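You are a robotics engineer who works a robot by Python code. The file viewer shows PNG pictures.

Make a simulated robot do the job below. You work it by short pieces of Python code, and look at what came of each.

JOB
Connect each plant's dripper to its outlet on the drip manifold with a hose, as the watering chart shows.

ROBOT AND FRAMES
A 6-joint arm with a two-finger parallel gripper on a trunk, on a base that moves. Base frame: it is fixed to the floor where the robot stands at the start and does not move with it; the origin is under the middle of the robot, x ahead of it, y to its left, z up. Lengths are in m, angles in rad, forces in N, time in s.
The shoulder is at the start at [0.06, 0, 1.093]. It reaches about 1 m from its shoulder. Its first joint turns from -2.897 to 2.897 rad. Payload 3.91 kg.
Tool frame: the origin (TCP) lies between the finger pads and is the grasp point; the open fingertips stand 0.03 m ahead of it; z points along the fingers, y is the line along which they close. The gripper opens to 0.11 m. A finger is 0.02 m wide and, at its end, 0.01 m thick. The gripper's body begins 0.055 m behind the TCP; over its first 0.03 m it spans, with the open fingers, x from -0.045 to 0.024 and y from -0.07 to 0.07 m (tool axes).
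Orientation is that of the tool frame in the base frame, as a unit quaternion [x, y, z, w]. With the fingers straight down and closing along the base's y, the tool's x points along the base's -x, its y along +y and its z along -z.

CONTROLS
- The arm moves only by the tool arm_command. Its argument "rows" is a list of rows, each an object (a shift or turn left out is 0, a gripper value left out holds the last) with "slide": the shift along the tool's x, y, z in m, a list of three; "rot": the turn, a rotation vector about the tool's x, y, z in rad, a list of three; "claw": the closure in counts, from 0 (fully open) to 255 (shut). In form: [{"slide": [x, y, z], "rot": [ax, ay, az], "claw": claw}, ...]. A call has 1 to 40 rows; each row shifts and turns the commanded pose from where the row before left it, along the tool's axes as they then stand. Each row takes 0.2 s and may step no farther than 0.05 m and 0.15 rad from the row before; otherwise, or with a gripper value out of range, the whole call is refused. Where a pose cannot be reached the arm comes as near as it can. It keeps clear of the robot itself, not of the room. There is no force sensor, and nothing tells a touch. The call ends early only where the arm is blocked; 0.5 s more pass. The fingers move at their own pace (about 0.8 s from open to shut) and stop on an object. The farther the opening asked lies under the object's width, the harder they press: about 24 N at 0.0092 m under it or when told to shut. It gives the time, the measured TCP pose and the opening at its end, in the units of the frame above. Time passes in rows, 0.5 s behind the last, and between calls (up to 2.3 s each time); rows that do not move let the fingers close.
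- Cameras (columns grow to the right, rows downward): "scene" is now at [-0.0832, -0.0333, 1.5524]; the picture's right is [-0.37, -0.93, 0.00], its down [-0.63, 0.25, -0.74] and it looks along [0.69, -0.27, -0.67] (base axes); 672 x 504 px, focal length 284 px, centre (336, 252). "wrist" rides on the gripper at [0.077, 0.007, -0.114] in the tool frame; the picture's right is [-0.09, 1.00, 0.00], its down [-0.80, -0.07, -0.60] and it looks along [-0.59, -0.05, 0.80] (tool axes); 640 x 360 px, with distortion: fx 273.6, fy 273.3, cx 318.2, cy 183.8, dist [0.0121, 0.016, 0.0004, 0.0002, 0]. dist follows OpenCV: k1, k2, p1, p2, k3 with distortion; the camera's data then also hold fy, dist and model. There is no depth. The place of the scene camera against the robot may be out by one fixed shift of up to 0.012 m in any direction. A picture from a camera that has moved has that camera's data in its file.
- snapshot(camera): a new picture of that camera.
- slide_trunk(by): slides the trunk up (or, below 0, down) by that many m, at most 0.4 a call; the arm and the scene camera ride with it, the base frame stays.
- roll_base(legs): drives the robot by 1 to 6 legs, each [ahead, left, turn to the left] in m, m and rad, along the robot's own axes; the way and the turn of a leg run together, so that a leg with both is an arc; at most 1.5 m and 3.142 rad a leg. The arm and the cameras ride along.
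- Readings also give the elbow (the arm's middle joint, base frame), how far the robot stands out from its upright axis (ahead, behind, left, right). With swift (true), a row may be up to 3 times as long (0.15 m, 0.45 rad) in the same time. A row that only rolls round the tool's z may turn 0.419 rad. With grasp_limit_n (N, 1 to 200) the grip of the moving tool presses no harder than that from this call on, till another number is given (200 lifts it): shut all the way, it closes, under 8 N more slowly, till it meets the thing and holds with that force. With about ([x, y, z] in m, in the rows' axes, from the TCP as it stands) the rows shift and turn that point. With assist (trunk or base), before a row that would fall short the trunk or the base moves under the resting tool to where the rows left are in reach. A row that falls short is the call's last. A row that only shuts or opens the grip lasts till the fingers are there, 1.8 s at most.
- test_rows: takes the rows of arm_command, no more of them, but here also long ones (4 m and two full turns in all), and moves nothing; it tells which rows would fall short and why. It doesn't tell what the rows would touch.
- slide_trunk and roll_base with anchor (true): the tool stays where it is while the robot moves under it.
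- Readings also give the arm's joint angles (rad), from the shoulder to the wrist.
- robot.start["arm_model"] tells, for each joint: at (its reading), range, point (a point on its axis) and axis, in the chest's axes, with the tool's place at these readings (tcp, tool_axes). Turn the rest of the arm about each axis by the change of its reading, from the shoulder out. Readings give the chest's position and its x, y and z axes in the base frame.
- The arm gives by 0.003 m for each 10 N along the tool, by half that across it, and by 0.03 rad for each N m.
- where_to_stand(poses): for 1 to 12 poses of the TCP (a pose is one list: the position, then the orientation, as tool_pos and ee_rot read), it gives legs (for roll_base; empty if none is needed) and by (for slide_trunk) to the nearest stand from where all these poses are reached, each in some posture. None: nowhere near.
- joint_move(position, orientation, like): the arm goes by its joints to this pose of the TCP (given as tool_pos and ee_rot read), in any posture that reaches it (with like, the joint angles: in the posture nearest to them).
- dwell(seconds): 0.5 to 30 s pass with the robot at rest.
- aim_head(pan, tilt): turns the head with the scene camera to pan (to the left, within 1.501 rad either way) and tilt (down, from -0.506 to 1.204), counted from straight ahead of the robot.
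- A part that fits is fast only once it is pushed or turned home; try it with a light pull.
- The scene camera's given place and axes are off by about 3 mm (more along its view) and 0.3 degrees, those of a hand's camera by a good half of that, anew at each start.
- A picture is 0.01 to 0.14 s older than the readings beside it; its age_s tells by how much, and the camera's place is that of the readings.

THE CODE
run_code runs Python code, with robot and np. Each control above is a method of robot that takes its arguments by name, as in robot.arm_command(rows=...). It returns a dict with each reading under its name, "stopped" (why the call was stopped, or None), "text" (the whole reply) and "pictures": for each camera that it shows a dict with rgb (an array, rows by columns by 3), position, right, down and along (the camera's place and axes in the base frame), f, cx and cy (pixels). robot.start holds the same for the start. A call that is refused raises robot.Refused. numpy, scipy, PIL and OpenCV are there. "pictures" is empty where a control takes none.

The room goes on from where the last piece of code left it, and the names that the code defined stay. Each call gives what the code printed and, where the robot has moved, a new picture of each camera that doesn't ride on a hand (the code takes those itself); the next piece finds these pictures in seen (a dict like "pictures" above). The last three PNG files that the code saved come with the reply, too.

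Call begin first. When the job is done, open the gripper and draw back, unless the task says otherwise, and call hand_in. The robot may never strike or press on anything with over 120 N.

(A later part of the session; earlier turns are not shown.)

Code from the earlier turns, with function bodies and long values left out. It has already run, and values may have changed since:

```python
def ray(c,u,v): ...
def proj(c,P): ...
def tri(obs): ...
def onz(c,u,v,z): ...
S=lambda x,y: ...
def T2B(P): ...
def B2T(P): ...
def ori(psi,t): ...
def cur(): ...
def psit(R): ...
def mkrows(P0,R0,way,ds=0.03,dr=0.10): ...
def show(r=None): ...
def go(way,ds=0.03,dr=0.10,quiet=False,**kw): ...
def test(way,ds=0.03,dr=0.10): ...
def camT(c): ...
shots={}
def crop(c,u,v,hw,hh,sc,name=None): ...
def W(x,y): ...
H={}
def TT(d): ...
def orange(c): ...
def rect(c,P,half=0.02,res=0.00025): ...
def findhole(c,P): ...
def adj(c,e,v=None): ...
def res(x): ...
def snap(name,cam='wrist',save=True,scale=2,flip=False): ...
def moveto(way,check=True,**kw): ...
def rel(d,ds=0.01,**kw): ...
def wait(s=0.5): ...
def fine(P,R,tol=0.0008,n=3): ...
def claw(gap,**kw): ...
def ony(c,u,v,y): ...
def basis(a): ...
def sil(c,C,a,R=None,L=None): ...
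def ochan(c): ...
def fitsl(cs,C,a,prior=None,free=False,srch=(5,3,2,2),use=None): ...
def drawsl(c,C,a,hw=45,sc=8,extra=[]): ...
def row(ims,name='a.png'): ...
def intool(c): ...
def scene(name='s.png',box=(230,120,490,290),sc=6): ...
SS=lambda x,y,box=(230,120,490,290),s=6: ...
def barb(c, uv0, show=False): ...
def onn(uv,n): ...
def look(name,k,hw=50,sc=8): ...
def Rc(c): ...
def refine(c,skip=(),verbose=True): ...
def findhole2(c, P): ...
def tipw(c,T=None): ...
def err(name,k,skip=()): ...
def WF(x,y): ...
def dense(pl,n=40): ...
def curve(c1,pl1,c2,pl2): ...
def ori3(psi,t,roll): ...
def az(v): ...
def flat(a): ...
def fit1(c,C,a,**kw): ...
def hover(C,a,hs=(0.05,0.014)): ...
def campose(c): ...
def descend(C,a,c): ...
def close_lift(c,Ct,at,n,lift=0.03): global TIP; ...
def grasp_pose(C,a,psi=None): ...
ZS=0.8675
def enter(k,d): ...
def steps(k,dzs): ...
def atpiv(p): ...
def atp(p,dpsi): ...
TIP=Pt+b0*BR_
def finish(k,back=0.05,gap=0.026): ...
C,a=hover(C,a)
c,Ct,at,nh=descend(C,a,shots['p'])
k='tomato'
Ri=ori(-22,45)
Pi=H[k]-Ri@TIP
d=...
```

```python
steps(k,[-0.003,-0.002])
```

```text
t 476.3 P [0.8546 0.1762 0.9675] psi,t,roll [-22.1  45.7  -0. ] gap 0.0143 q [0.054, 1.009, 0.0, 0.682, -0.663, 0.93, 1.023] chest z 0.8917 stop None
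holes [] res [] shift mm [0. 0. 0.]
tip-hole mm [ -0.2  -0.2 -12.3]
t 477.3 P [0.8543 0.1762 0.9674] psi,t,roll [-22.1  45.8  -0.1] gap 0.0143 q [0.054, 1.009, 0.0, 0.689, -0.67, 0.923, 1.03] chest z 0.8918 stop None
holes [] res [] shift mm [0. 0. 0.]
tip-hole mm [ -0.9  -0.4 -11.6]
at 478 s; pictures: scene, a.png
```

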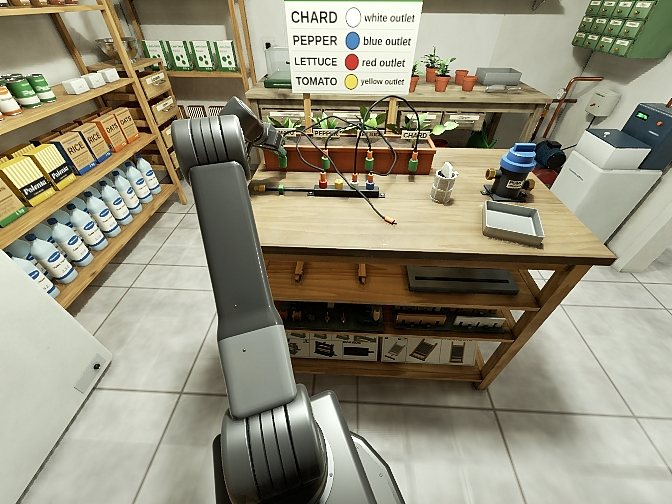

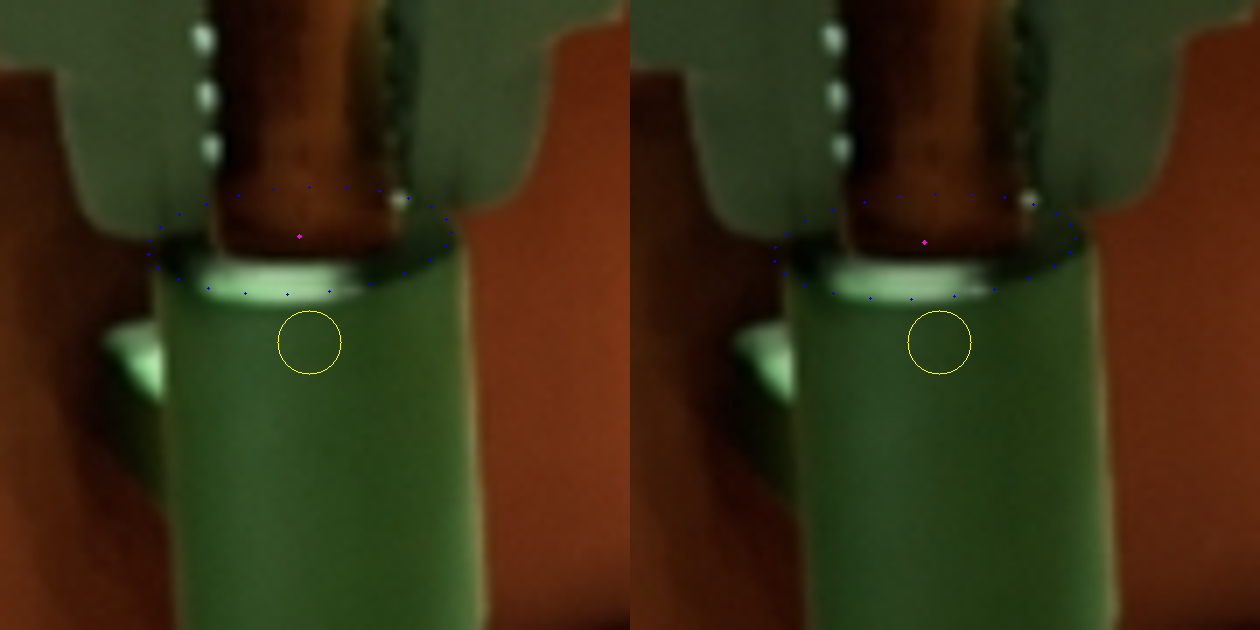

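```python
finish(k,gap=0.03)
moveto([((0.70,0.22,1.02),ori(-20,40)),((0.56,0.14,1.07),ori(0,15)),((0.53,-0.12,1.06),ori(10,0))],ds=0.02);claw(0.11);snap('q1',flip=True)
moveto([((0.61,-0.17,1.03),ori(70,-30))]);snap('q2')
```

```text
t 481.4 P [0.855  0.1762 0.9678] psi,t,roll [-22.1  44.8  -0.3] gap 0.0143 q [0.056, 1.011, 0.0, 0.667, -0.646, 0.951, 1.004] chest z 0.8922 stop None
holes [] res [] shift mm [0. 0. 0.]
tip-hole mm [ -0.4  -0.  -10.7]
t 482.9 P [0.8544 0.1763 0.9674] psi,t,roll [-22.   45.8  -0.1] gap 0.0143 q [0.054, 1.009, 0.0, 0.688, -0.67, 0.927, 1.03] chest z 0.8921 stop None
holes [] res [] shift mm [0. 0. 0.]
tip-hole mm [  0.2  -0.6 -12.3]
t 484.0 P [0.8548 0.1763 0.9676] psi,t,roll [-22.1  45.3  -0.4] gap 0.0143 q [0.054, 1.012, 0.0, 0.67, -0.656, 0.944, 1.014] chest z 0.8916 stop None
t 485.1 P [0.8571 0.1793 0.9659] psi,t,roll [-22.3  44.9  -0. ] gap 0.0308 q [0.056, 1.018, 0.0, 0.66, -0.644, 0.948, 1.009] chest z 0.8925 stop None
t 487.8 P [0.8098 0.196  0.9849] psi,t,roll [-22.3  44.9  -0. ] gap 0.0308 q [0.005, 0.895, 0.0, 0.846, -0.695, 0.929, 1.107] chest z 0.8925 stop None
t 495.6 P [ 0.5287 -0.1192  1.061 ] psi,t,roll [10.3 -0.1 -0.4] gap 0.0308 q [0.592, 0.419, 0.0, 1.124, -0.007, 1.597, -0.342] chest z 0.892 stop None
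t 496.8 P [ 0.5286 -0.1193  1.0611] psi,t,roll [10.4  0.3 -0.4] gap 0.1103 q [0.592, 0.415, 0.0, 1.127, -0.003, 1.592, -0.342] chest z 0.892 stop None
t 500.8 P [ 0.6112 -0.1715  1.0269] psi,t,roll [ 70.1 -29.8   0.2] gap 0.1103 q [0.503, 0.7, 0.0, 0.949, -0.501, 1.641, -1.295] chest z 0.892 stop None
at 501 s; pictures: scene, a.png, q1.png, q2.png
```

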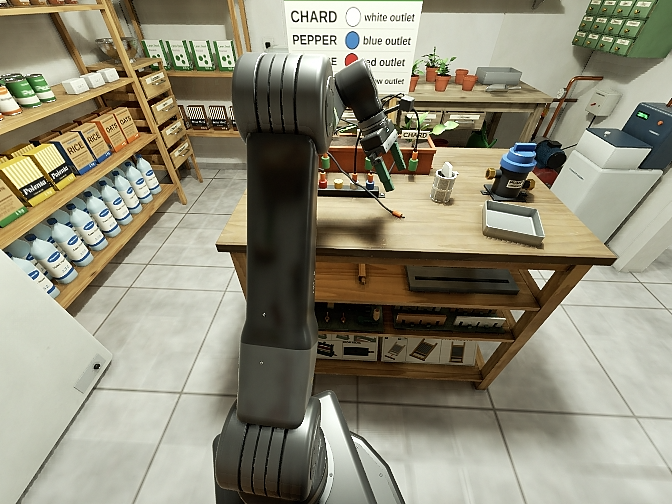

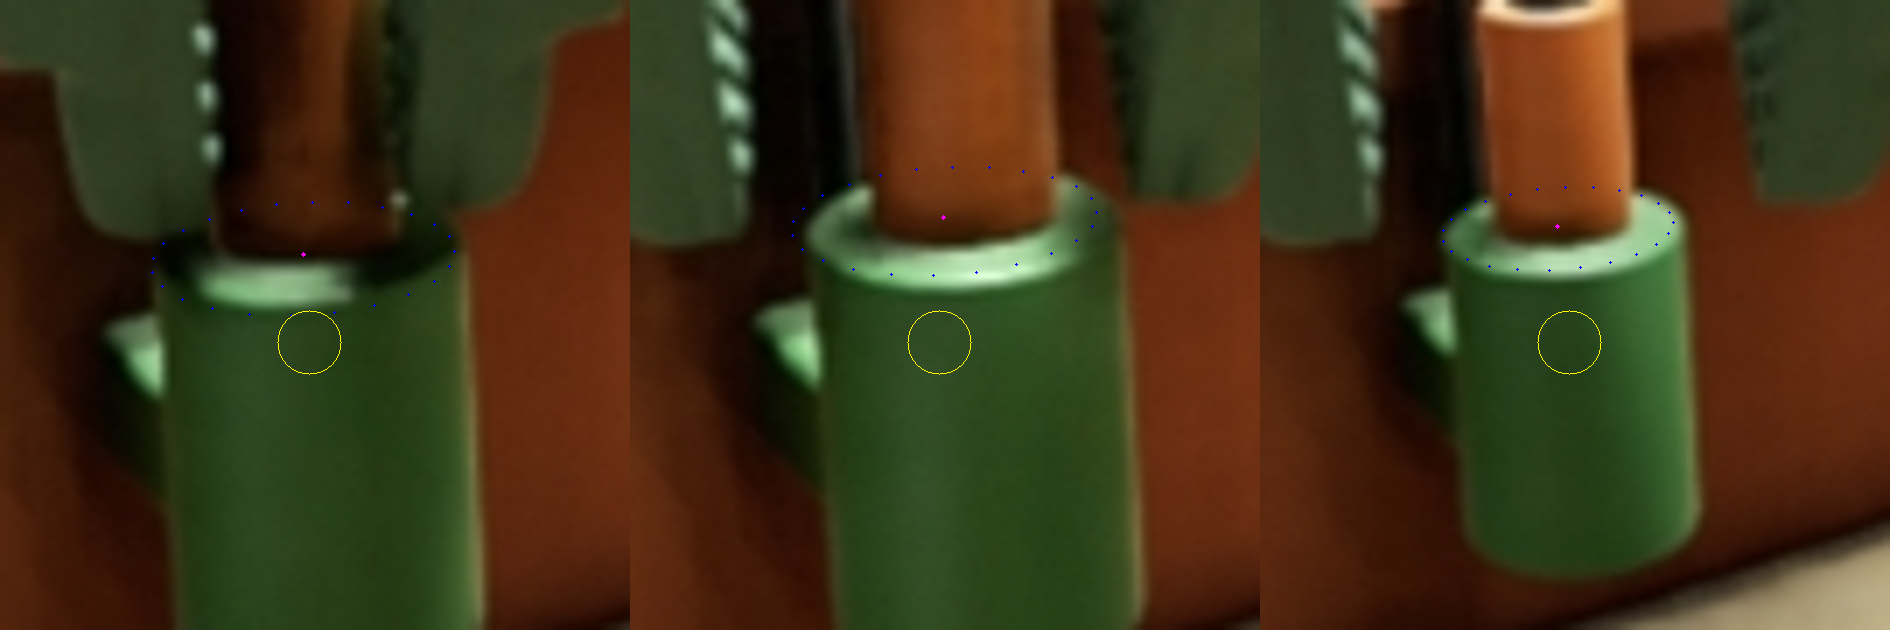

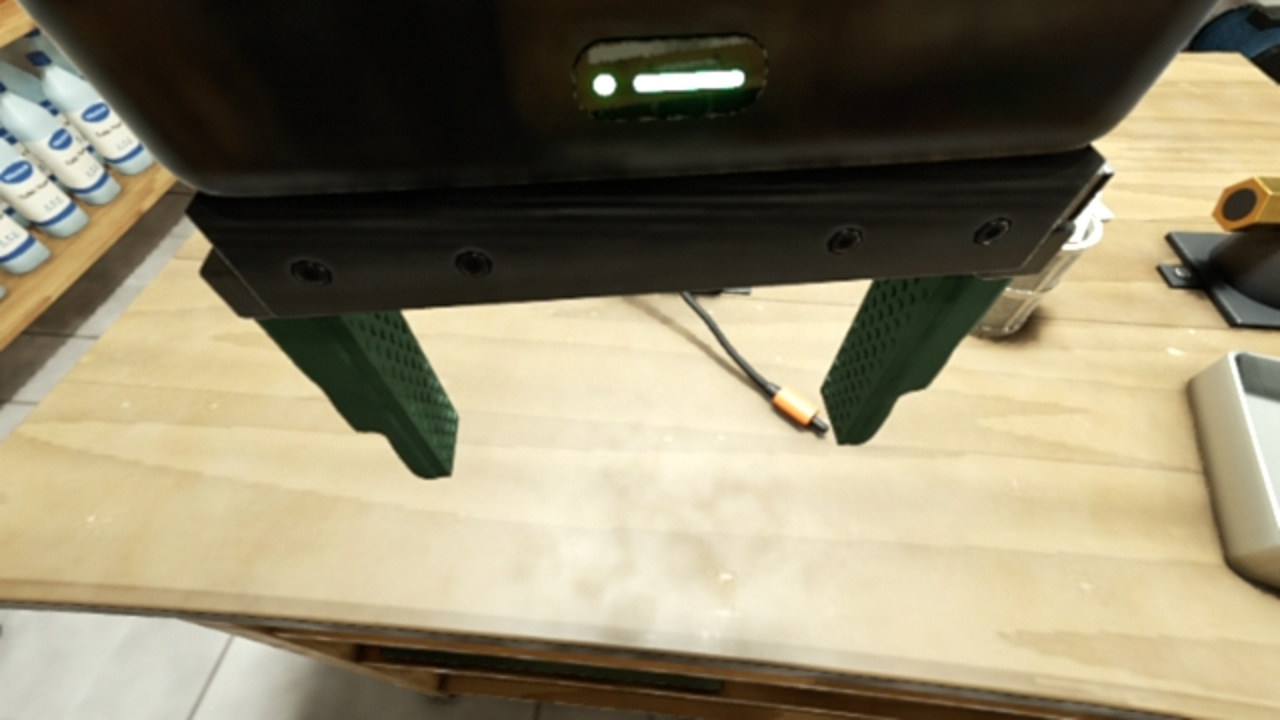

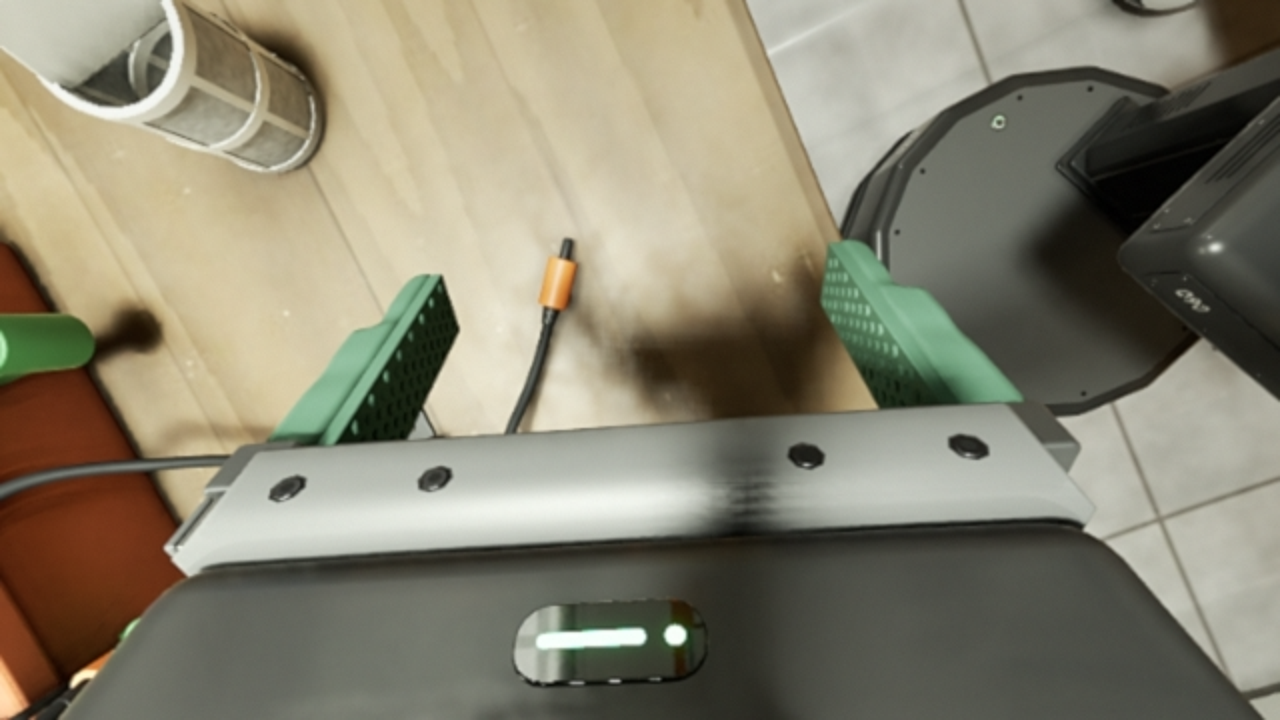

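```python
c=shots['q2']
C=onz(c,*W(558,283),ZS); a=flat(onz(c,*W(569,240),ZS)-C)
print(C,a,az(a))
print(fitsl([shots['q1'],shots['q2']],C,a))
show()
```

```text
[ 0.6467 -0.2097  0.8675] [-0.6393 -0.769   0.    ] -129.73782967888837
(array([ 0.647 , -0.2097,  0.8688]), array([-0.6309, -0.7758, -0.0026]), np.float64(0.3153551449239481))
t 500.8 P [ 0.6112 -0.1715  1.0269] psi,t,roll [ 70.1 -29.8   0.2] gap 0.1103 q [0.503, 0.7, 0.0, 0.949, -0.501, 1.641, -1.295] chest z 0.892 stop None
at 501 s; pictures: none, as the robot has not moved
```

```python
c=snap('w',flip=True)
scene()
C,a,e=fitsl([shots['q1'],shots['q2']],C,a)
print(C,az(a))
```

```text
[ 0.647  -0.2097  0.8688] -129.11830974122495
at 501 s; pictures: w.png, s.png
```

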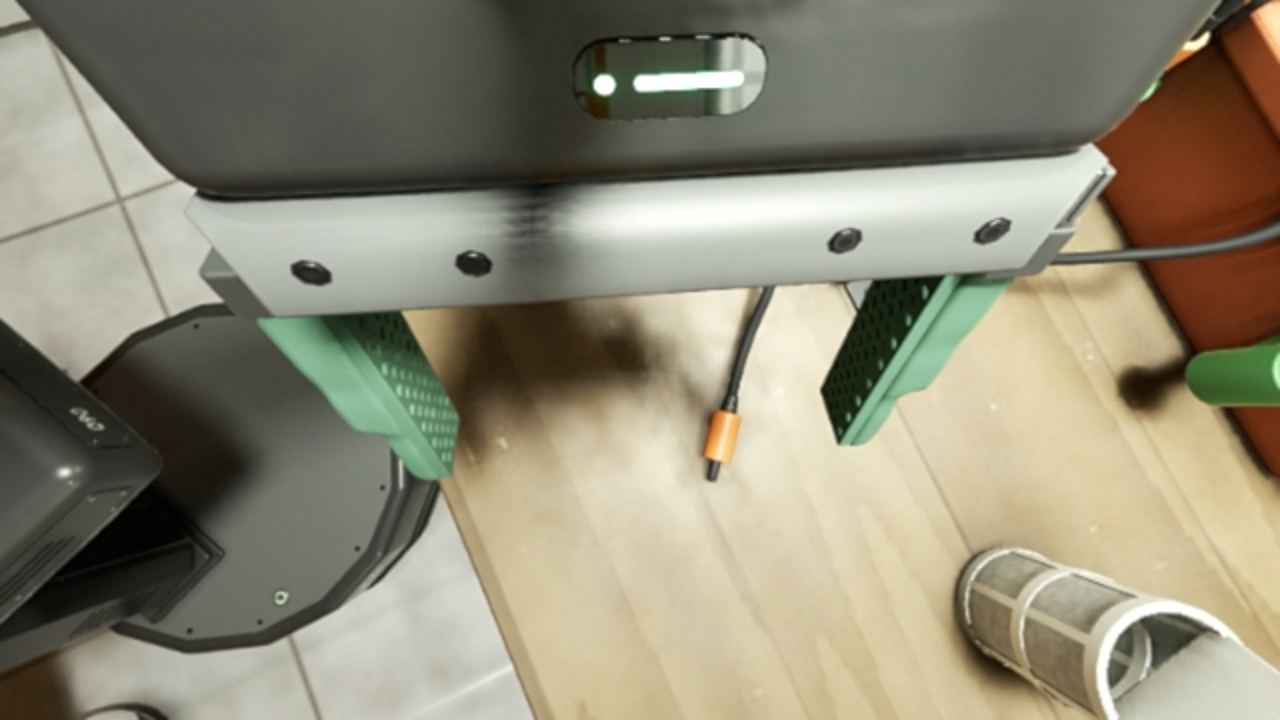

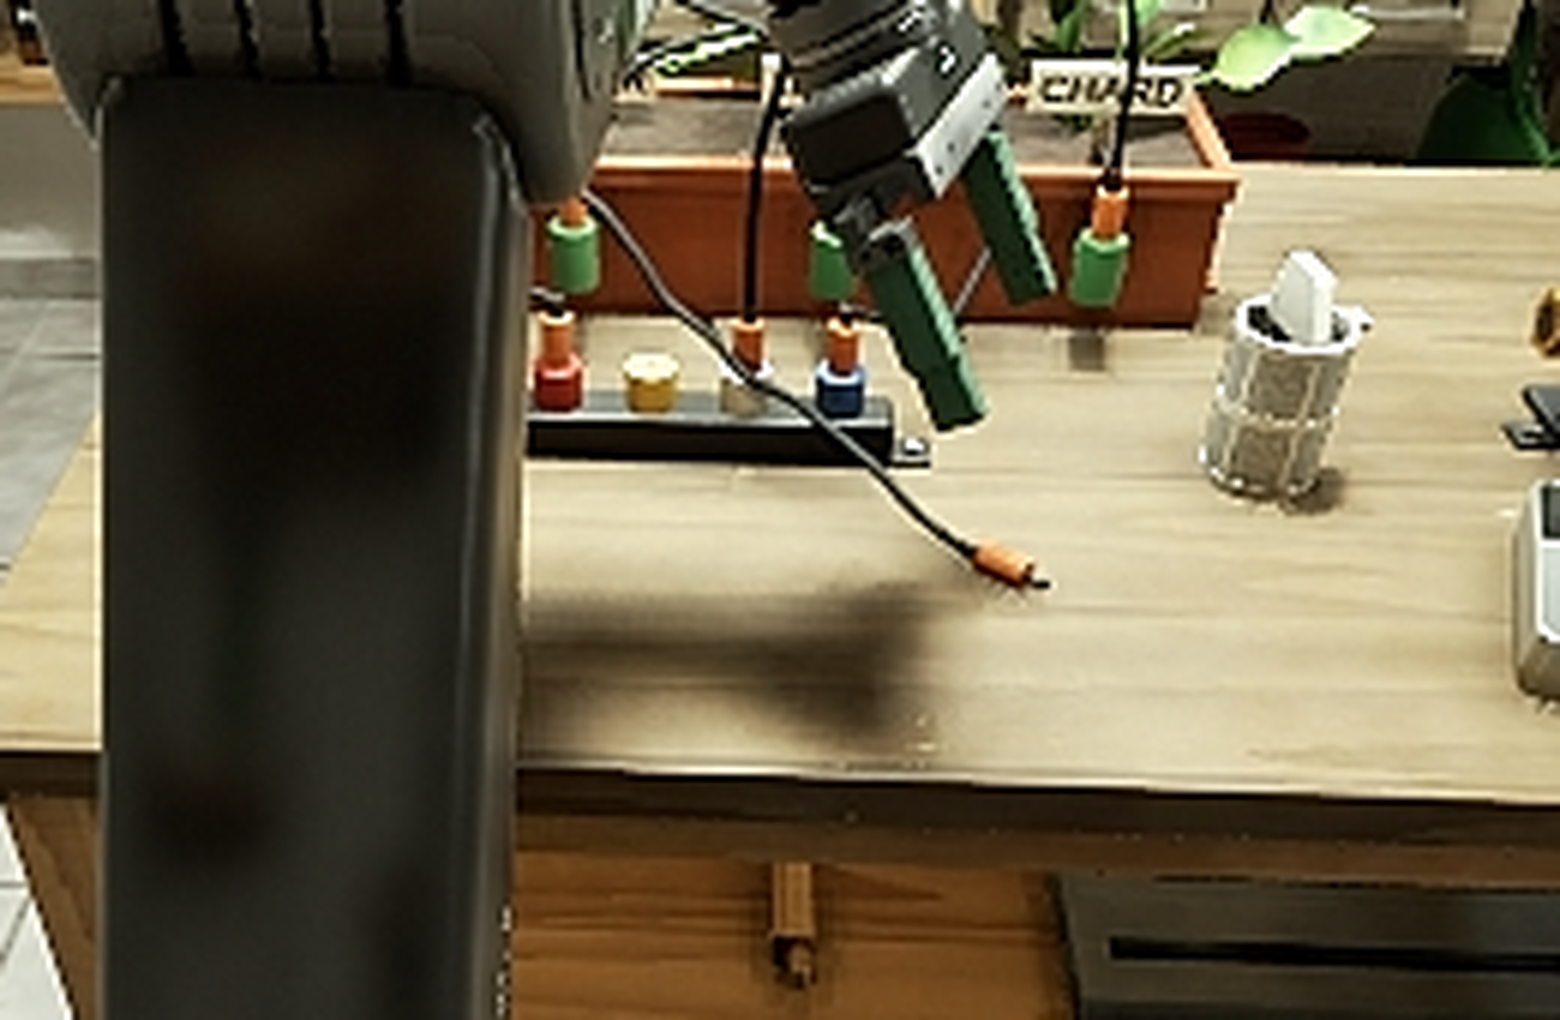

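```python
a=flat(a);psi=az(-a);print(psi)
claw(0.034)
R=ori(psi,0)
moveto([(np.array([C[0]-0.02,C[1]+0.01,1.0]),ori(60,-15)),(np.array([C[0],C[1],0.93]),R)],ds=0.015)
c=snap('p',flip=True)
C,a,e=fit1(c,C,a,srch=(7,4,2,2));print(C,az(a),a[2],e)
row([drawsl(c,C,a,60,6)]);show()
```

```text
50.88169025877505
t 502.1 P [ 0.6121 -0.1715  1.0261] psi,t,roll [ 70.1 -29.8   0.4] gap 0.034 q [0.503, 0.703, 0.0, 0.946, -0.499, 1.644, -1.297] chest z 0.8916 stop None
t 504.2 P [ 0.6464 -0.2097  0.9345] psi,t,roll [50.7 -0.1 -0.3] gap 0.034 q [0.703, 0.81, 0.0, 0.862, -0.003, 1.464, -1.155] chest z 0.8916 stop None
[ 0.6477 -0.2114  0.867 ] -129.17593597801118 0.004018479445604511 0.2533676914881275
t 504.2 P [ 0.6464 -0.2097  0.9345] psi,t,roll [50.7 -0.1 -0.3] gap 0.034 q [0.703, 0.81, 0.0, 0.862, -0.003, 1.464, -1.155] chest z 0.8916 stop None
at 504 s; pictures: scene, p.png, a.png
```

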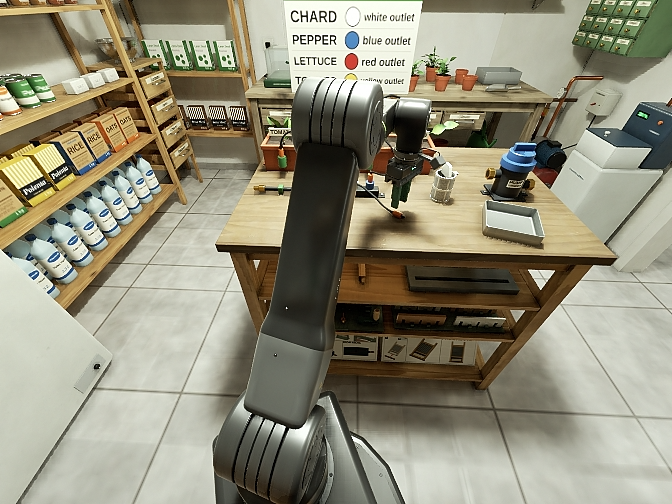

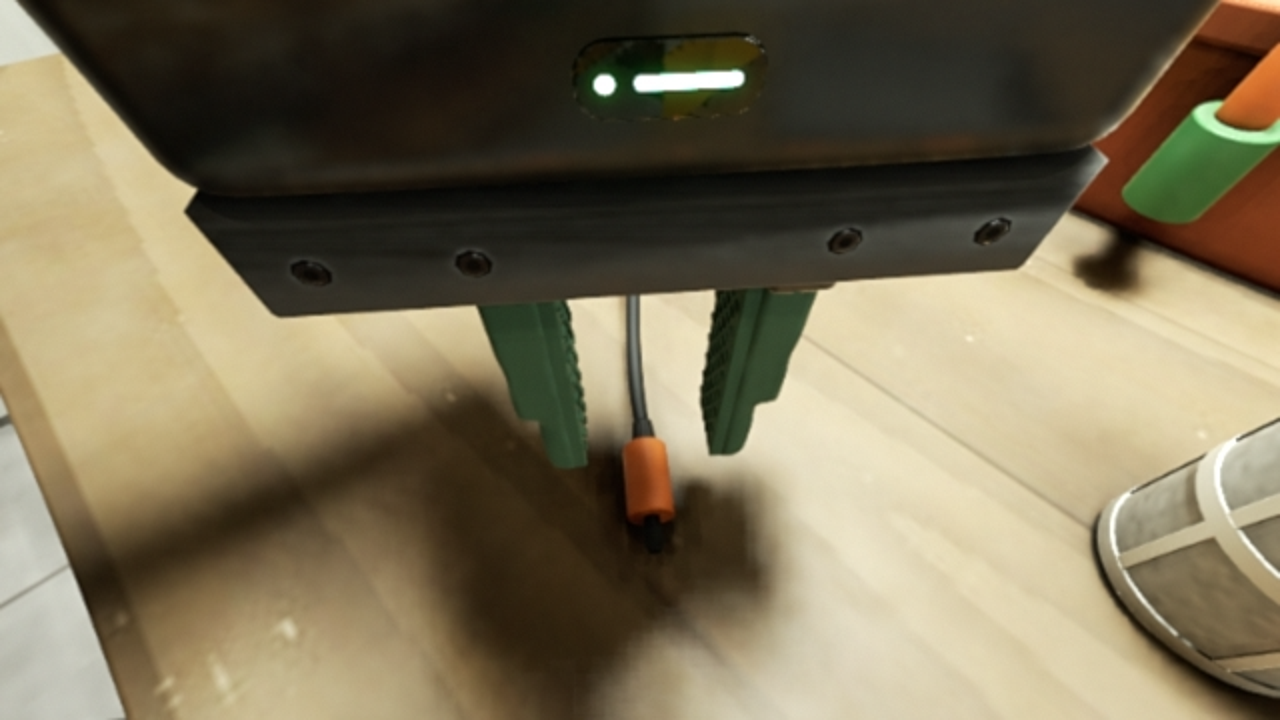

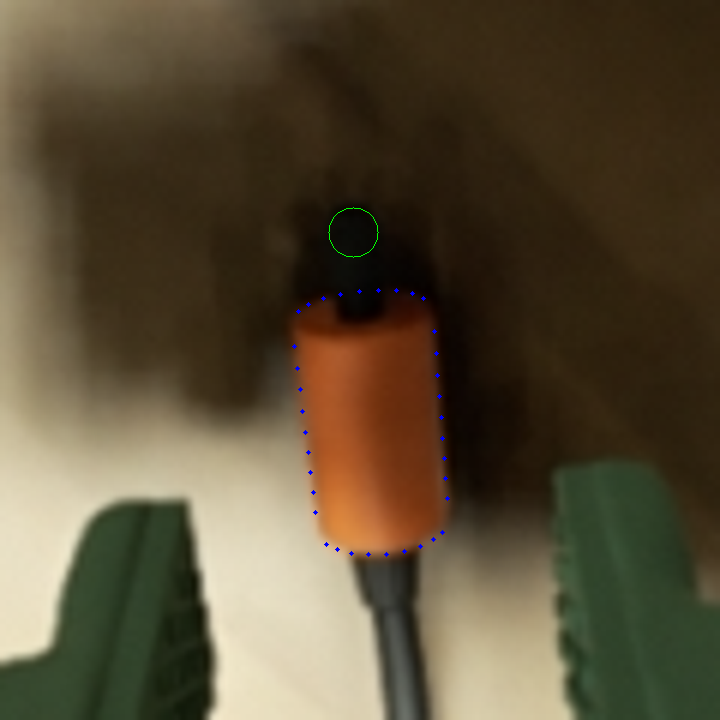

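```python
wait(0.5);show()
R=ori(az(-flat(a)),0)
moveto([(np.array([C[0],C[1],0.905]),R)],ds=0.008);show()
moveto([(np.array([C[0],C[1],0.8925]),R)],ds=0.004);show()
c=snap('p',save=False);i1=drawsl(c,C,a,60,6)
claw(0.0)
rel([0,0,0.006],ds=0.003);show()
c=snap('p',flip=True);row([i1,drawsl(c,C,a,60,6)])
```

```text
t 504.7 P [ 0.6462 -0.2099  0.9346] psi,t,roll [50.7 -0.1 -0.3] gap 0.034 q [0.705, 0.81, 0.0, 0.86, -0.003, 1.464, -1.157] chest z 0.8916 stop None
t 506.0 P [ 0.6484 -0.2108  0.9017] psi,t,roll [50.7  0.3  0.2] gap 0.034 q [0.709, 0.841, 0.0, 0.892, 0.005, 1.407, -1.162] chest z 0.8917 stop None
t 506.0 P [ 0.6484 -0.2108  0.9017] psi,t,roll [50.7  0.3  0.2] gap 0.034 q [0.709, 0.841, 0.0, 0.892, 0.005, 1.407, -1.162] chest z 0.8917 stop None
t 506.9 P [ 0.6487 -0.2115  0.8931] psi,t,roll [51.1 -0.2 -0.2] gap 0.034 q [0.707, 0.845, 0.0, 0.913, -0.003, 1.379, -1.169] chest z 0.8916 stop None
t 506.9 P [ 0.6487 -0.2115  0.8931] psi,t,roll [51.1 -0.2 -0.2] gap 0.034 q [0.707, 0.845, 0.0, 0.913, -0.003, 1.379, -1.169] chest z 0.8916 stop None
t 507.7 P [ 0.6489 -0.2109  0.893 ] psi,t,roll [51.1 -0.2 -0.2] gap 0.0147 q [0.705, 0.846, 0.0, 0.913, -0.003, 1.381, -1.168] chest z 0.8916 stop None
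t 508.7 P [ 0.6487 -0.2119  0.8985] psi,t,roll [51.1 -0.2 -0.2] gap 0.0147 q [0.707, 0.841, 0.0, 0.902, -0.003, 1.396, -1.168] chest z 0.8916 stop None
t 508.7 P [ 0.6487 -0.2119  0.8985] psi,t,roll [51.1 -0.2 -0.2] gap 0.0147 q [0.707, 0.841, 0.0, 0.902, -0.003, 1.396, -1.168] chest z 0.8916 stop None
at 509 s; pictures: scene, p.png, a.png
```

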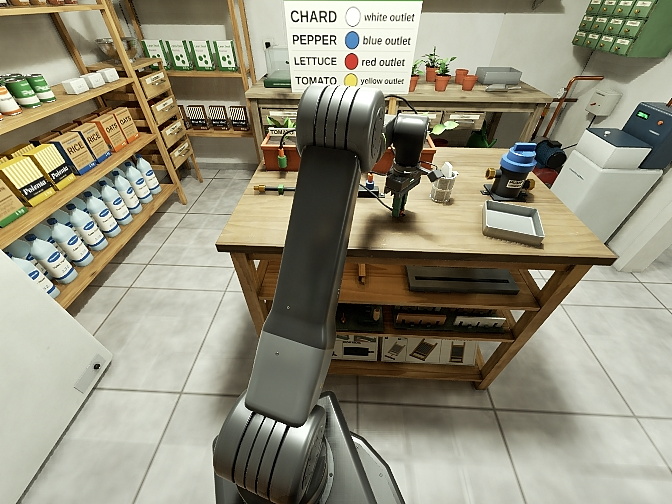

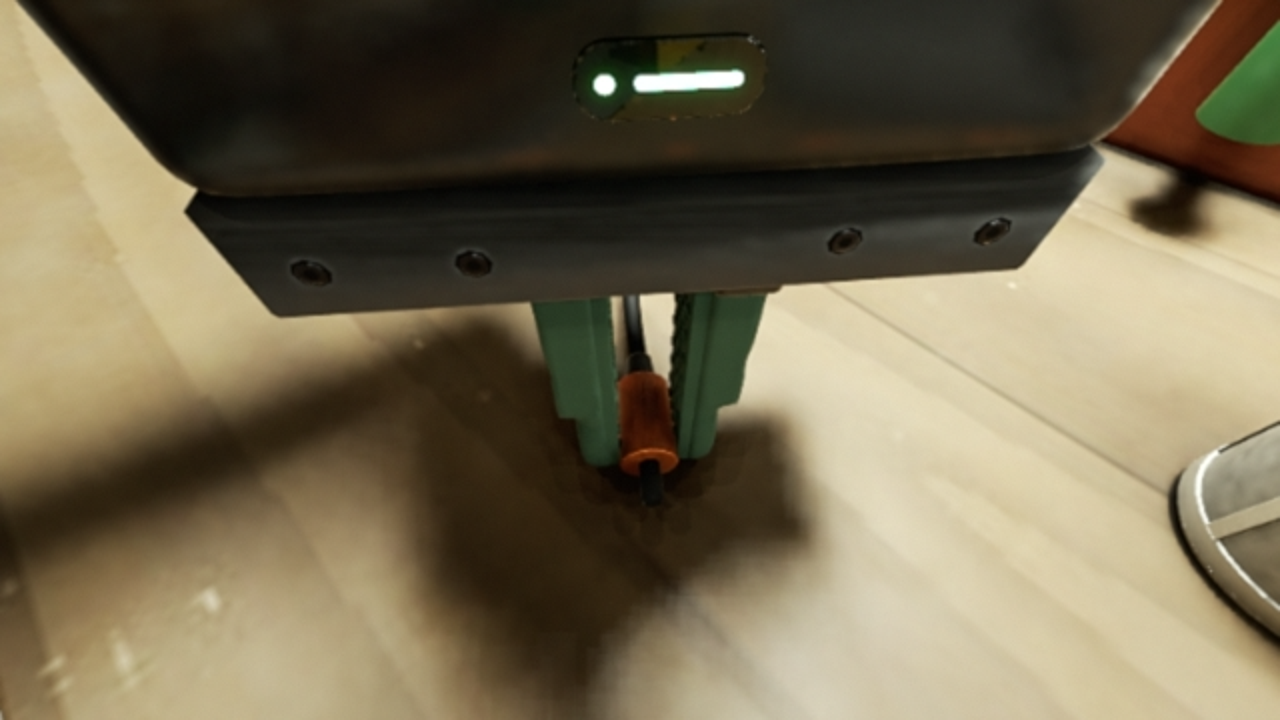

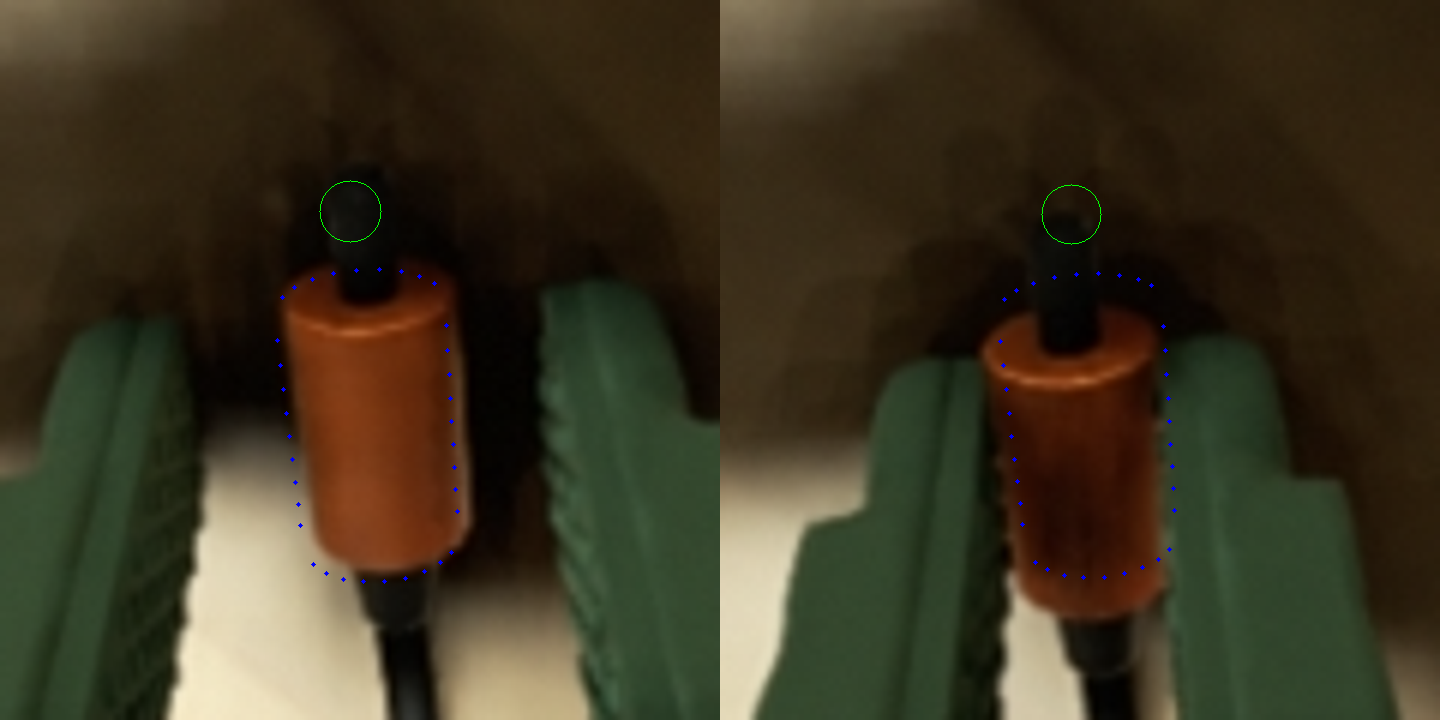

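```python
R=ori(60,0)
moveto([(np.array([0.592,-0.172,0.8985]),R)],ds=0.008);show()
P,_=cur()
moveto([(np.array([P[0],P[1],0.8928]),R)],ds=0.003);show()
claw(0.0195)
c=snap('p',flip=True)
P,R=cur()
C=np.array([P[0],P[1],ZS]);a=R[:,0].copy()
C,a,e=fit1(c,C,flat(a),srch=(7,4,2,2));print(C,az(a),a[2],e)
row([drawsl(c,C,a,60,6)]);scene()
```

```text
t 510.8 P [ 0.591  -0.173   0.8978] psi,t,roll [59.8 -0.2  0.1] gap 0.0147 q [0.668, 0.693, 0.0, 1.169, -0.003, 1.281, -1.281] chest z 0.8916 stop None
t 510.8 P [ 0.591  -0.173   0.8978] psi,t,roll [59.8 -0.2  0.1] gap 0.0147 q [0.668, 0.693, 0.0, 1.169, -0.003, 1.281, -1.281] chest z 0.8916 stop None
t 511.9 P [ 0.5902 -0.1732  0.8937] psi,t,roll [60.3  0.2  0.2] gap 0.0147 q [0.67, 0.698, 0.0, 1.171, 0.003, 1.274, -1.292] chest z 0.8916 stop None
t 511.9 P [ 0.5902 -0.1732  0.8937] psi,t,roll [60.3  0.2  0.2] gap 0.0147 q [0.67, 0.698, 0.0, 1.171, 0.003, 1.274, -1.292] chest z 0.8916 stop None
t 512.6 P [ 0.5905 -0.1728  0.8937] psi,t,roll [60.   0.1  0.3] gap 0.0195 q [0.668, 0.698, 0.0, 1.169, 0.003, 1.276, -1.29] chest z 0.8916 stop None
[ 0.5914 -0.173   0.8674] -126.26695128426866 0.010110438878123504 0.3940537491688754
at 513 s; pictures: scene, p.png, a.png, s.png
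```

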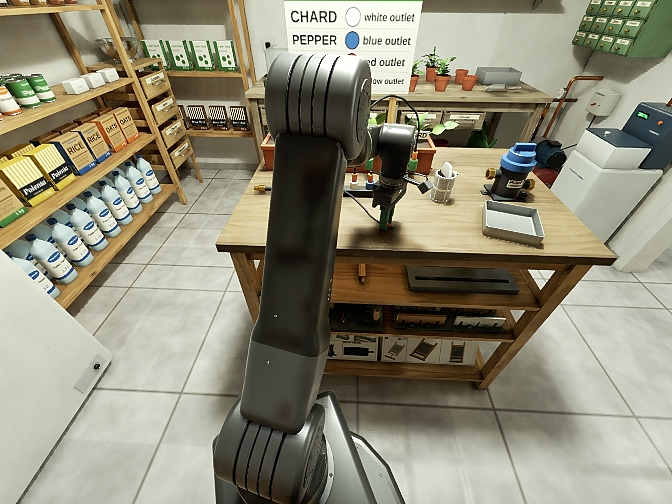

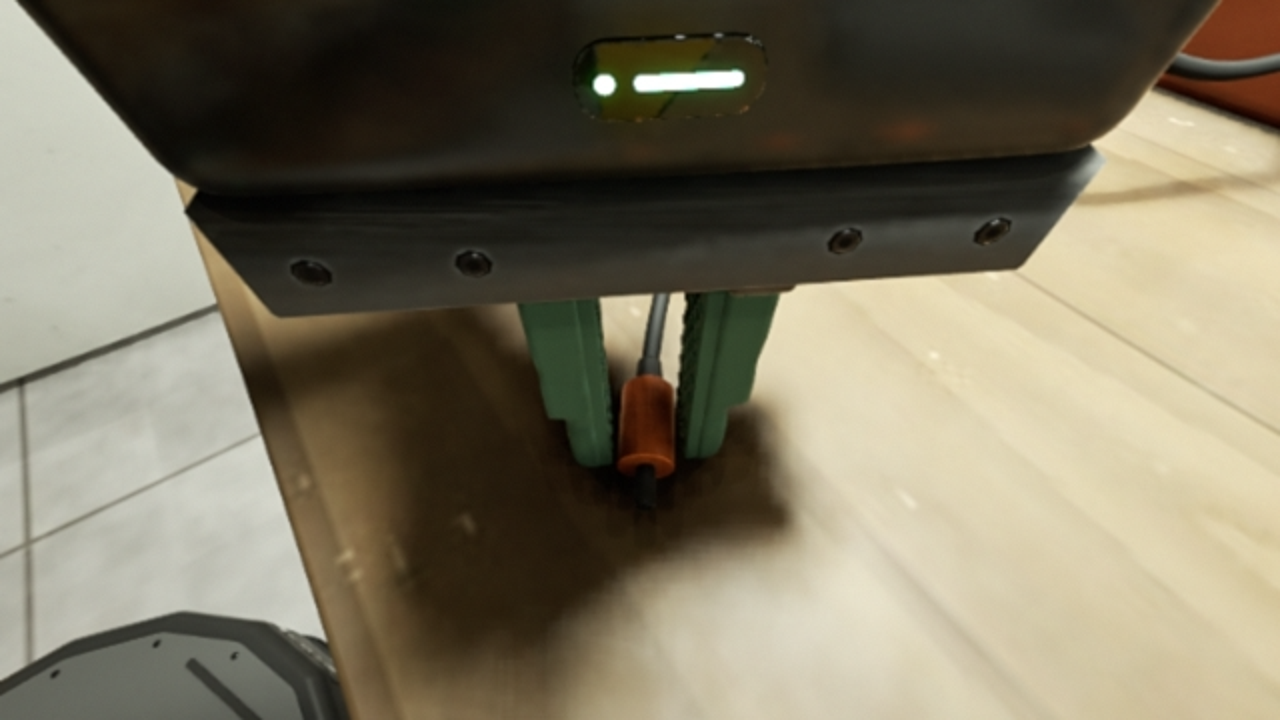

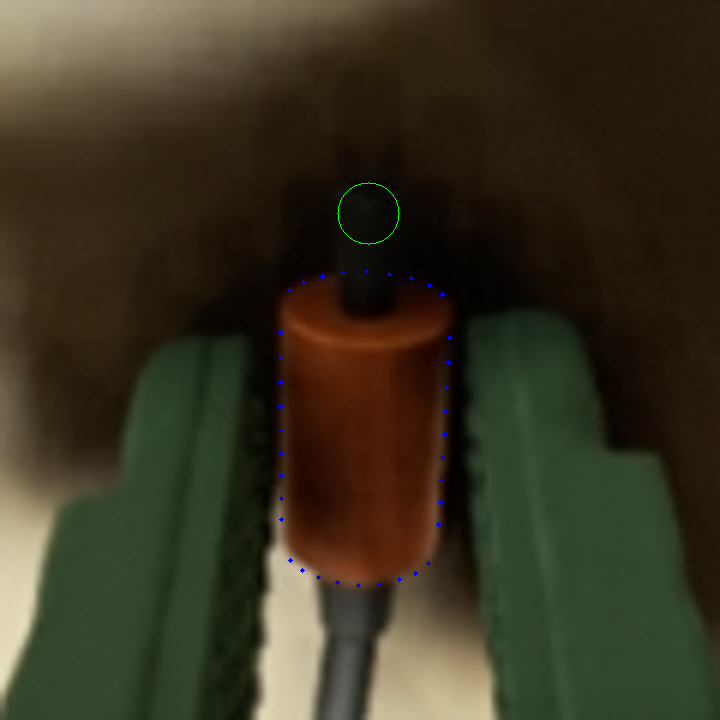

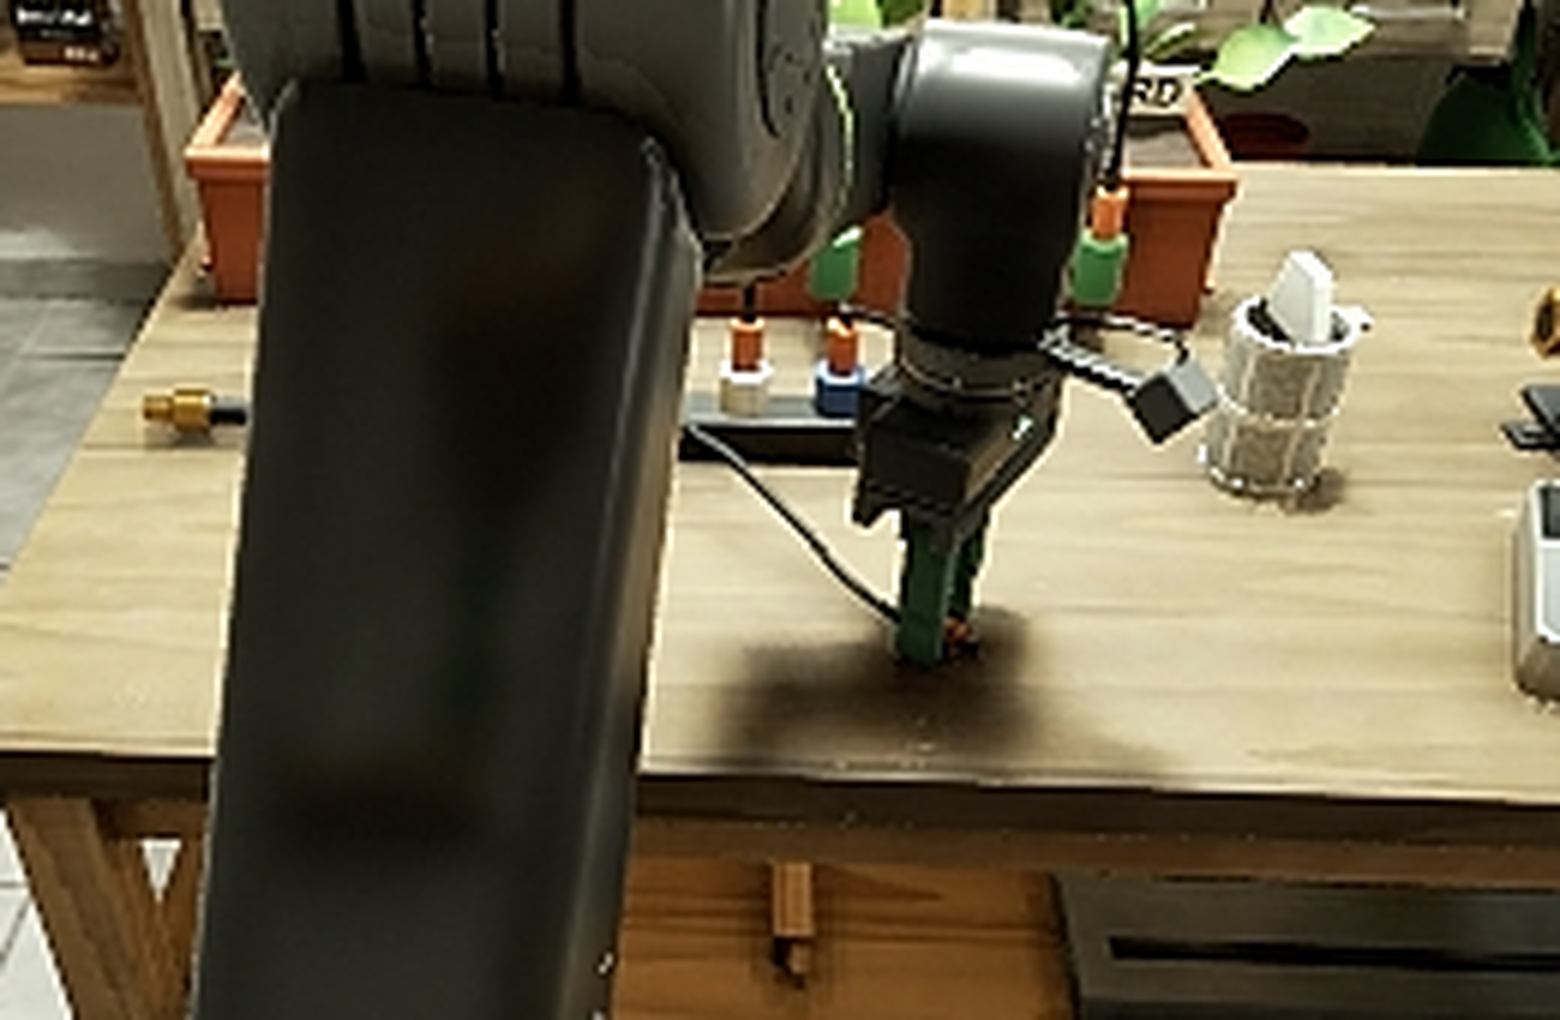

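```python
psi=59
h=np.array([np.cos(np.radians(psi)),np.sin(np.radians(psi)),0])
way=[]
for t in np.linspace(-5,-45,9):
    R=ori(psi,t);s=np.sin(np.radians(-t))
    tip=np.array([C[0],C[1],0.8628+0.01*s])-h*0.0024*(-t/45)
    way.append((tip-0.03*R[:,2],R))
print(way[-1][0],grasp_pose(C,-h)[0])
moveto(way[:5],ds=0.006,dr=0.06);show()
c=snap('p',save=False);i1=drawsl(c,C,a,60,6)
moveto(way[5:],ds=0.006,dr=0.06);show()
c=snap('p',flip=True)
C2,a2,e=fit1(c,C,a,srch=(7,4,2,2));print(C2,az(a2),a2[2],e)
row([i1,drawsl(c,C2,a2,60,6)]);scene()
```

```text
[ 0.6011 -0.1569  0.8911] [ 0.6011 -0.1569  0.8875]
t 515.0 P [ 0.5977 -0.1611  0.8941] psi,t,roll [ 59.3 -25.   -0.5] gap 0.0195 q [0.517, 0.778, 0.0, 1.164, -0.4, 1.408, -1.011] chest z 0.8916 stop None
t 515.0 P [ 0.5977 -0.1611  0.8941] psi,t,roll [ 59.3 -25.   -0.5] gap 0.0195 q [0.517, 0.778, 0.0, 1.164, -0.4, 1.408, -1.011] chest z 0.8916 stop None
t 516.9 P [ 0.5997 -0.158   0.8915] psi,t,roll [ 58.7 -44.7   0.4] gap 0.0195 q [0.442, 0.885, 0.0, 1.134, -0.648, 1.59, -0.892] chest z 0.8916 stop None
t 516.9 P [ 0.5997 -0.158   0.8915] psi,t,roll [ 58.7 -44.7   0.4] gap 0.0195 q [0.442, 0.885, 0.0, 1.134, -0.648, 1.59, -0.892] chest z 0.8916 stop None
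[ 0.5914 -0.1747  0.8666] -127.85051404570048 0.12246820624690948 0.7158406769307191
at 517 s; pictures: scene, p.png, a.png, s.png
```

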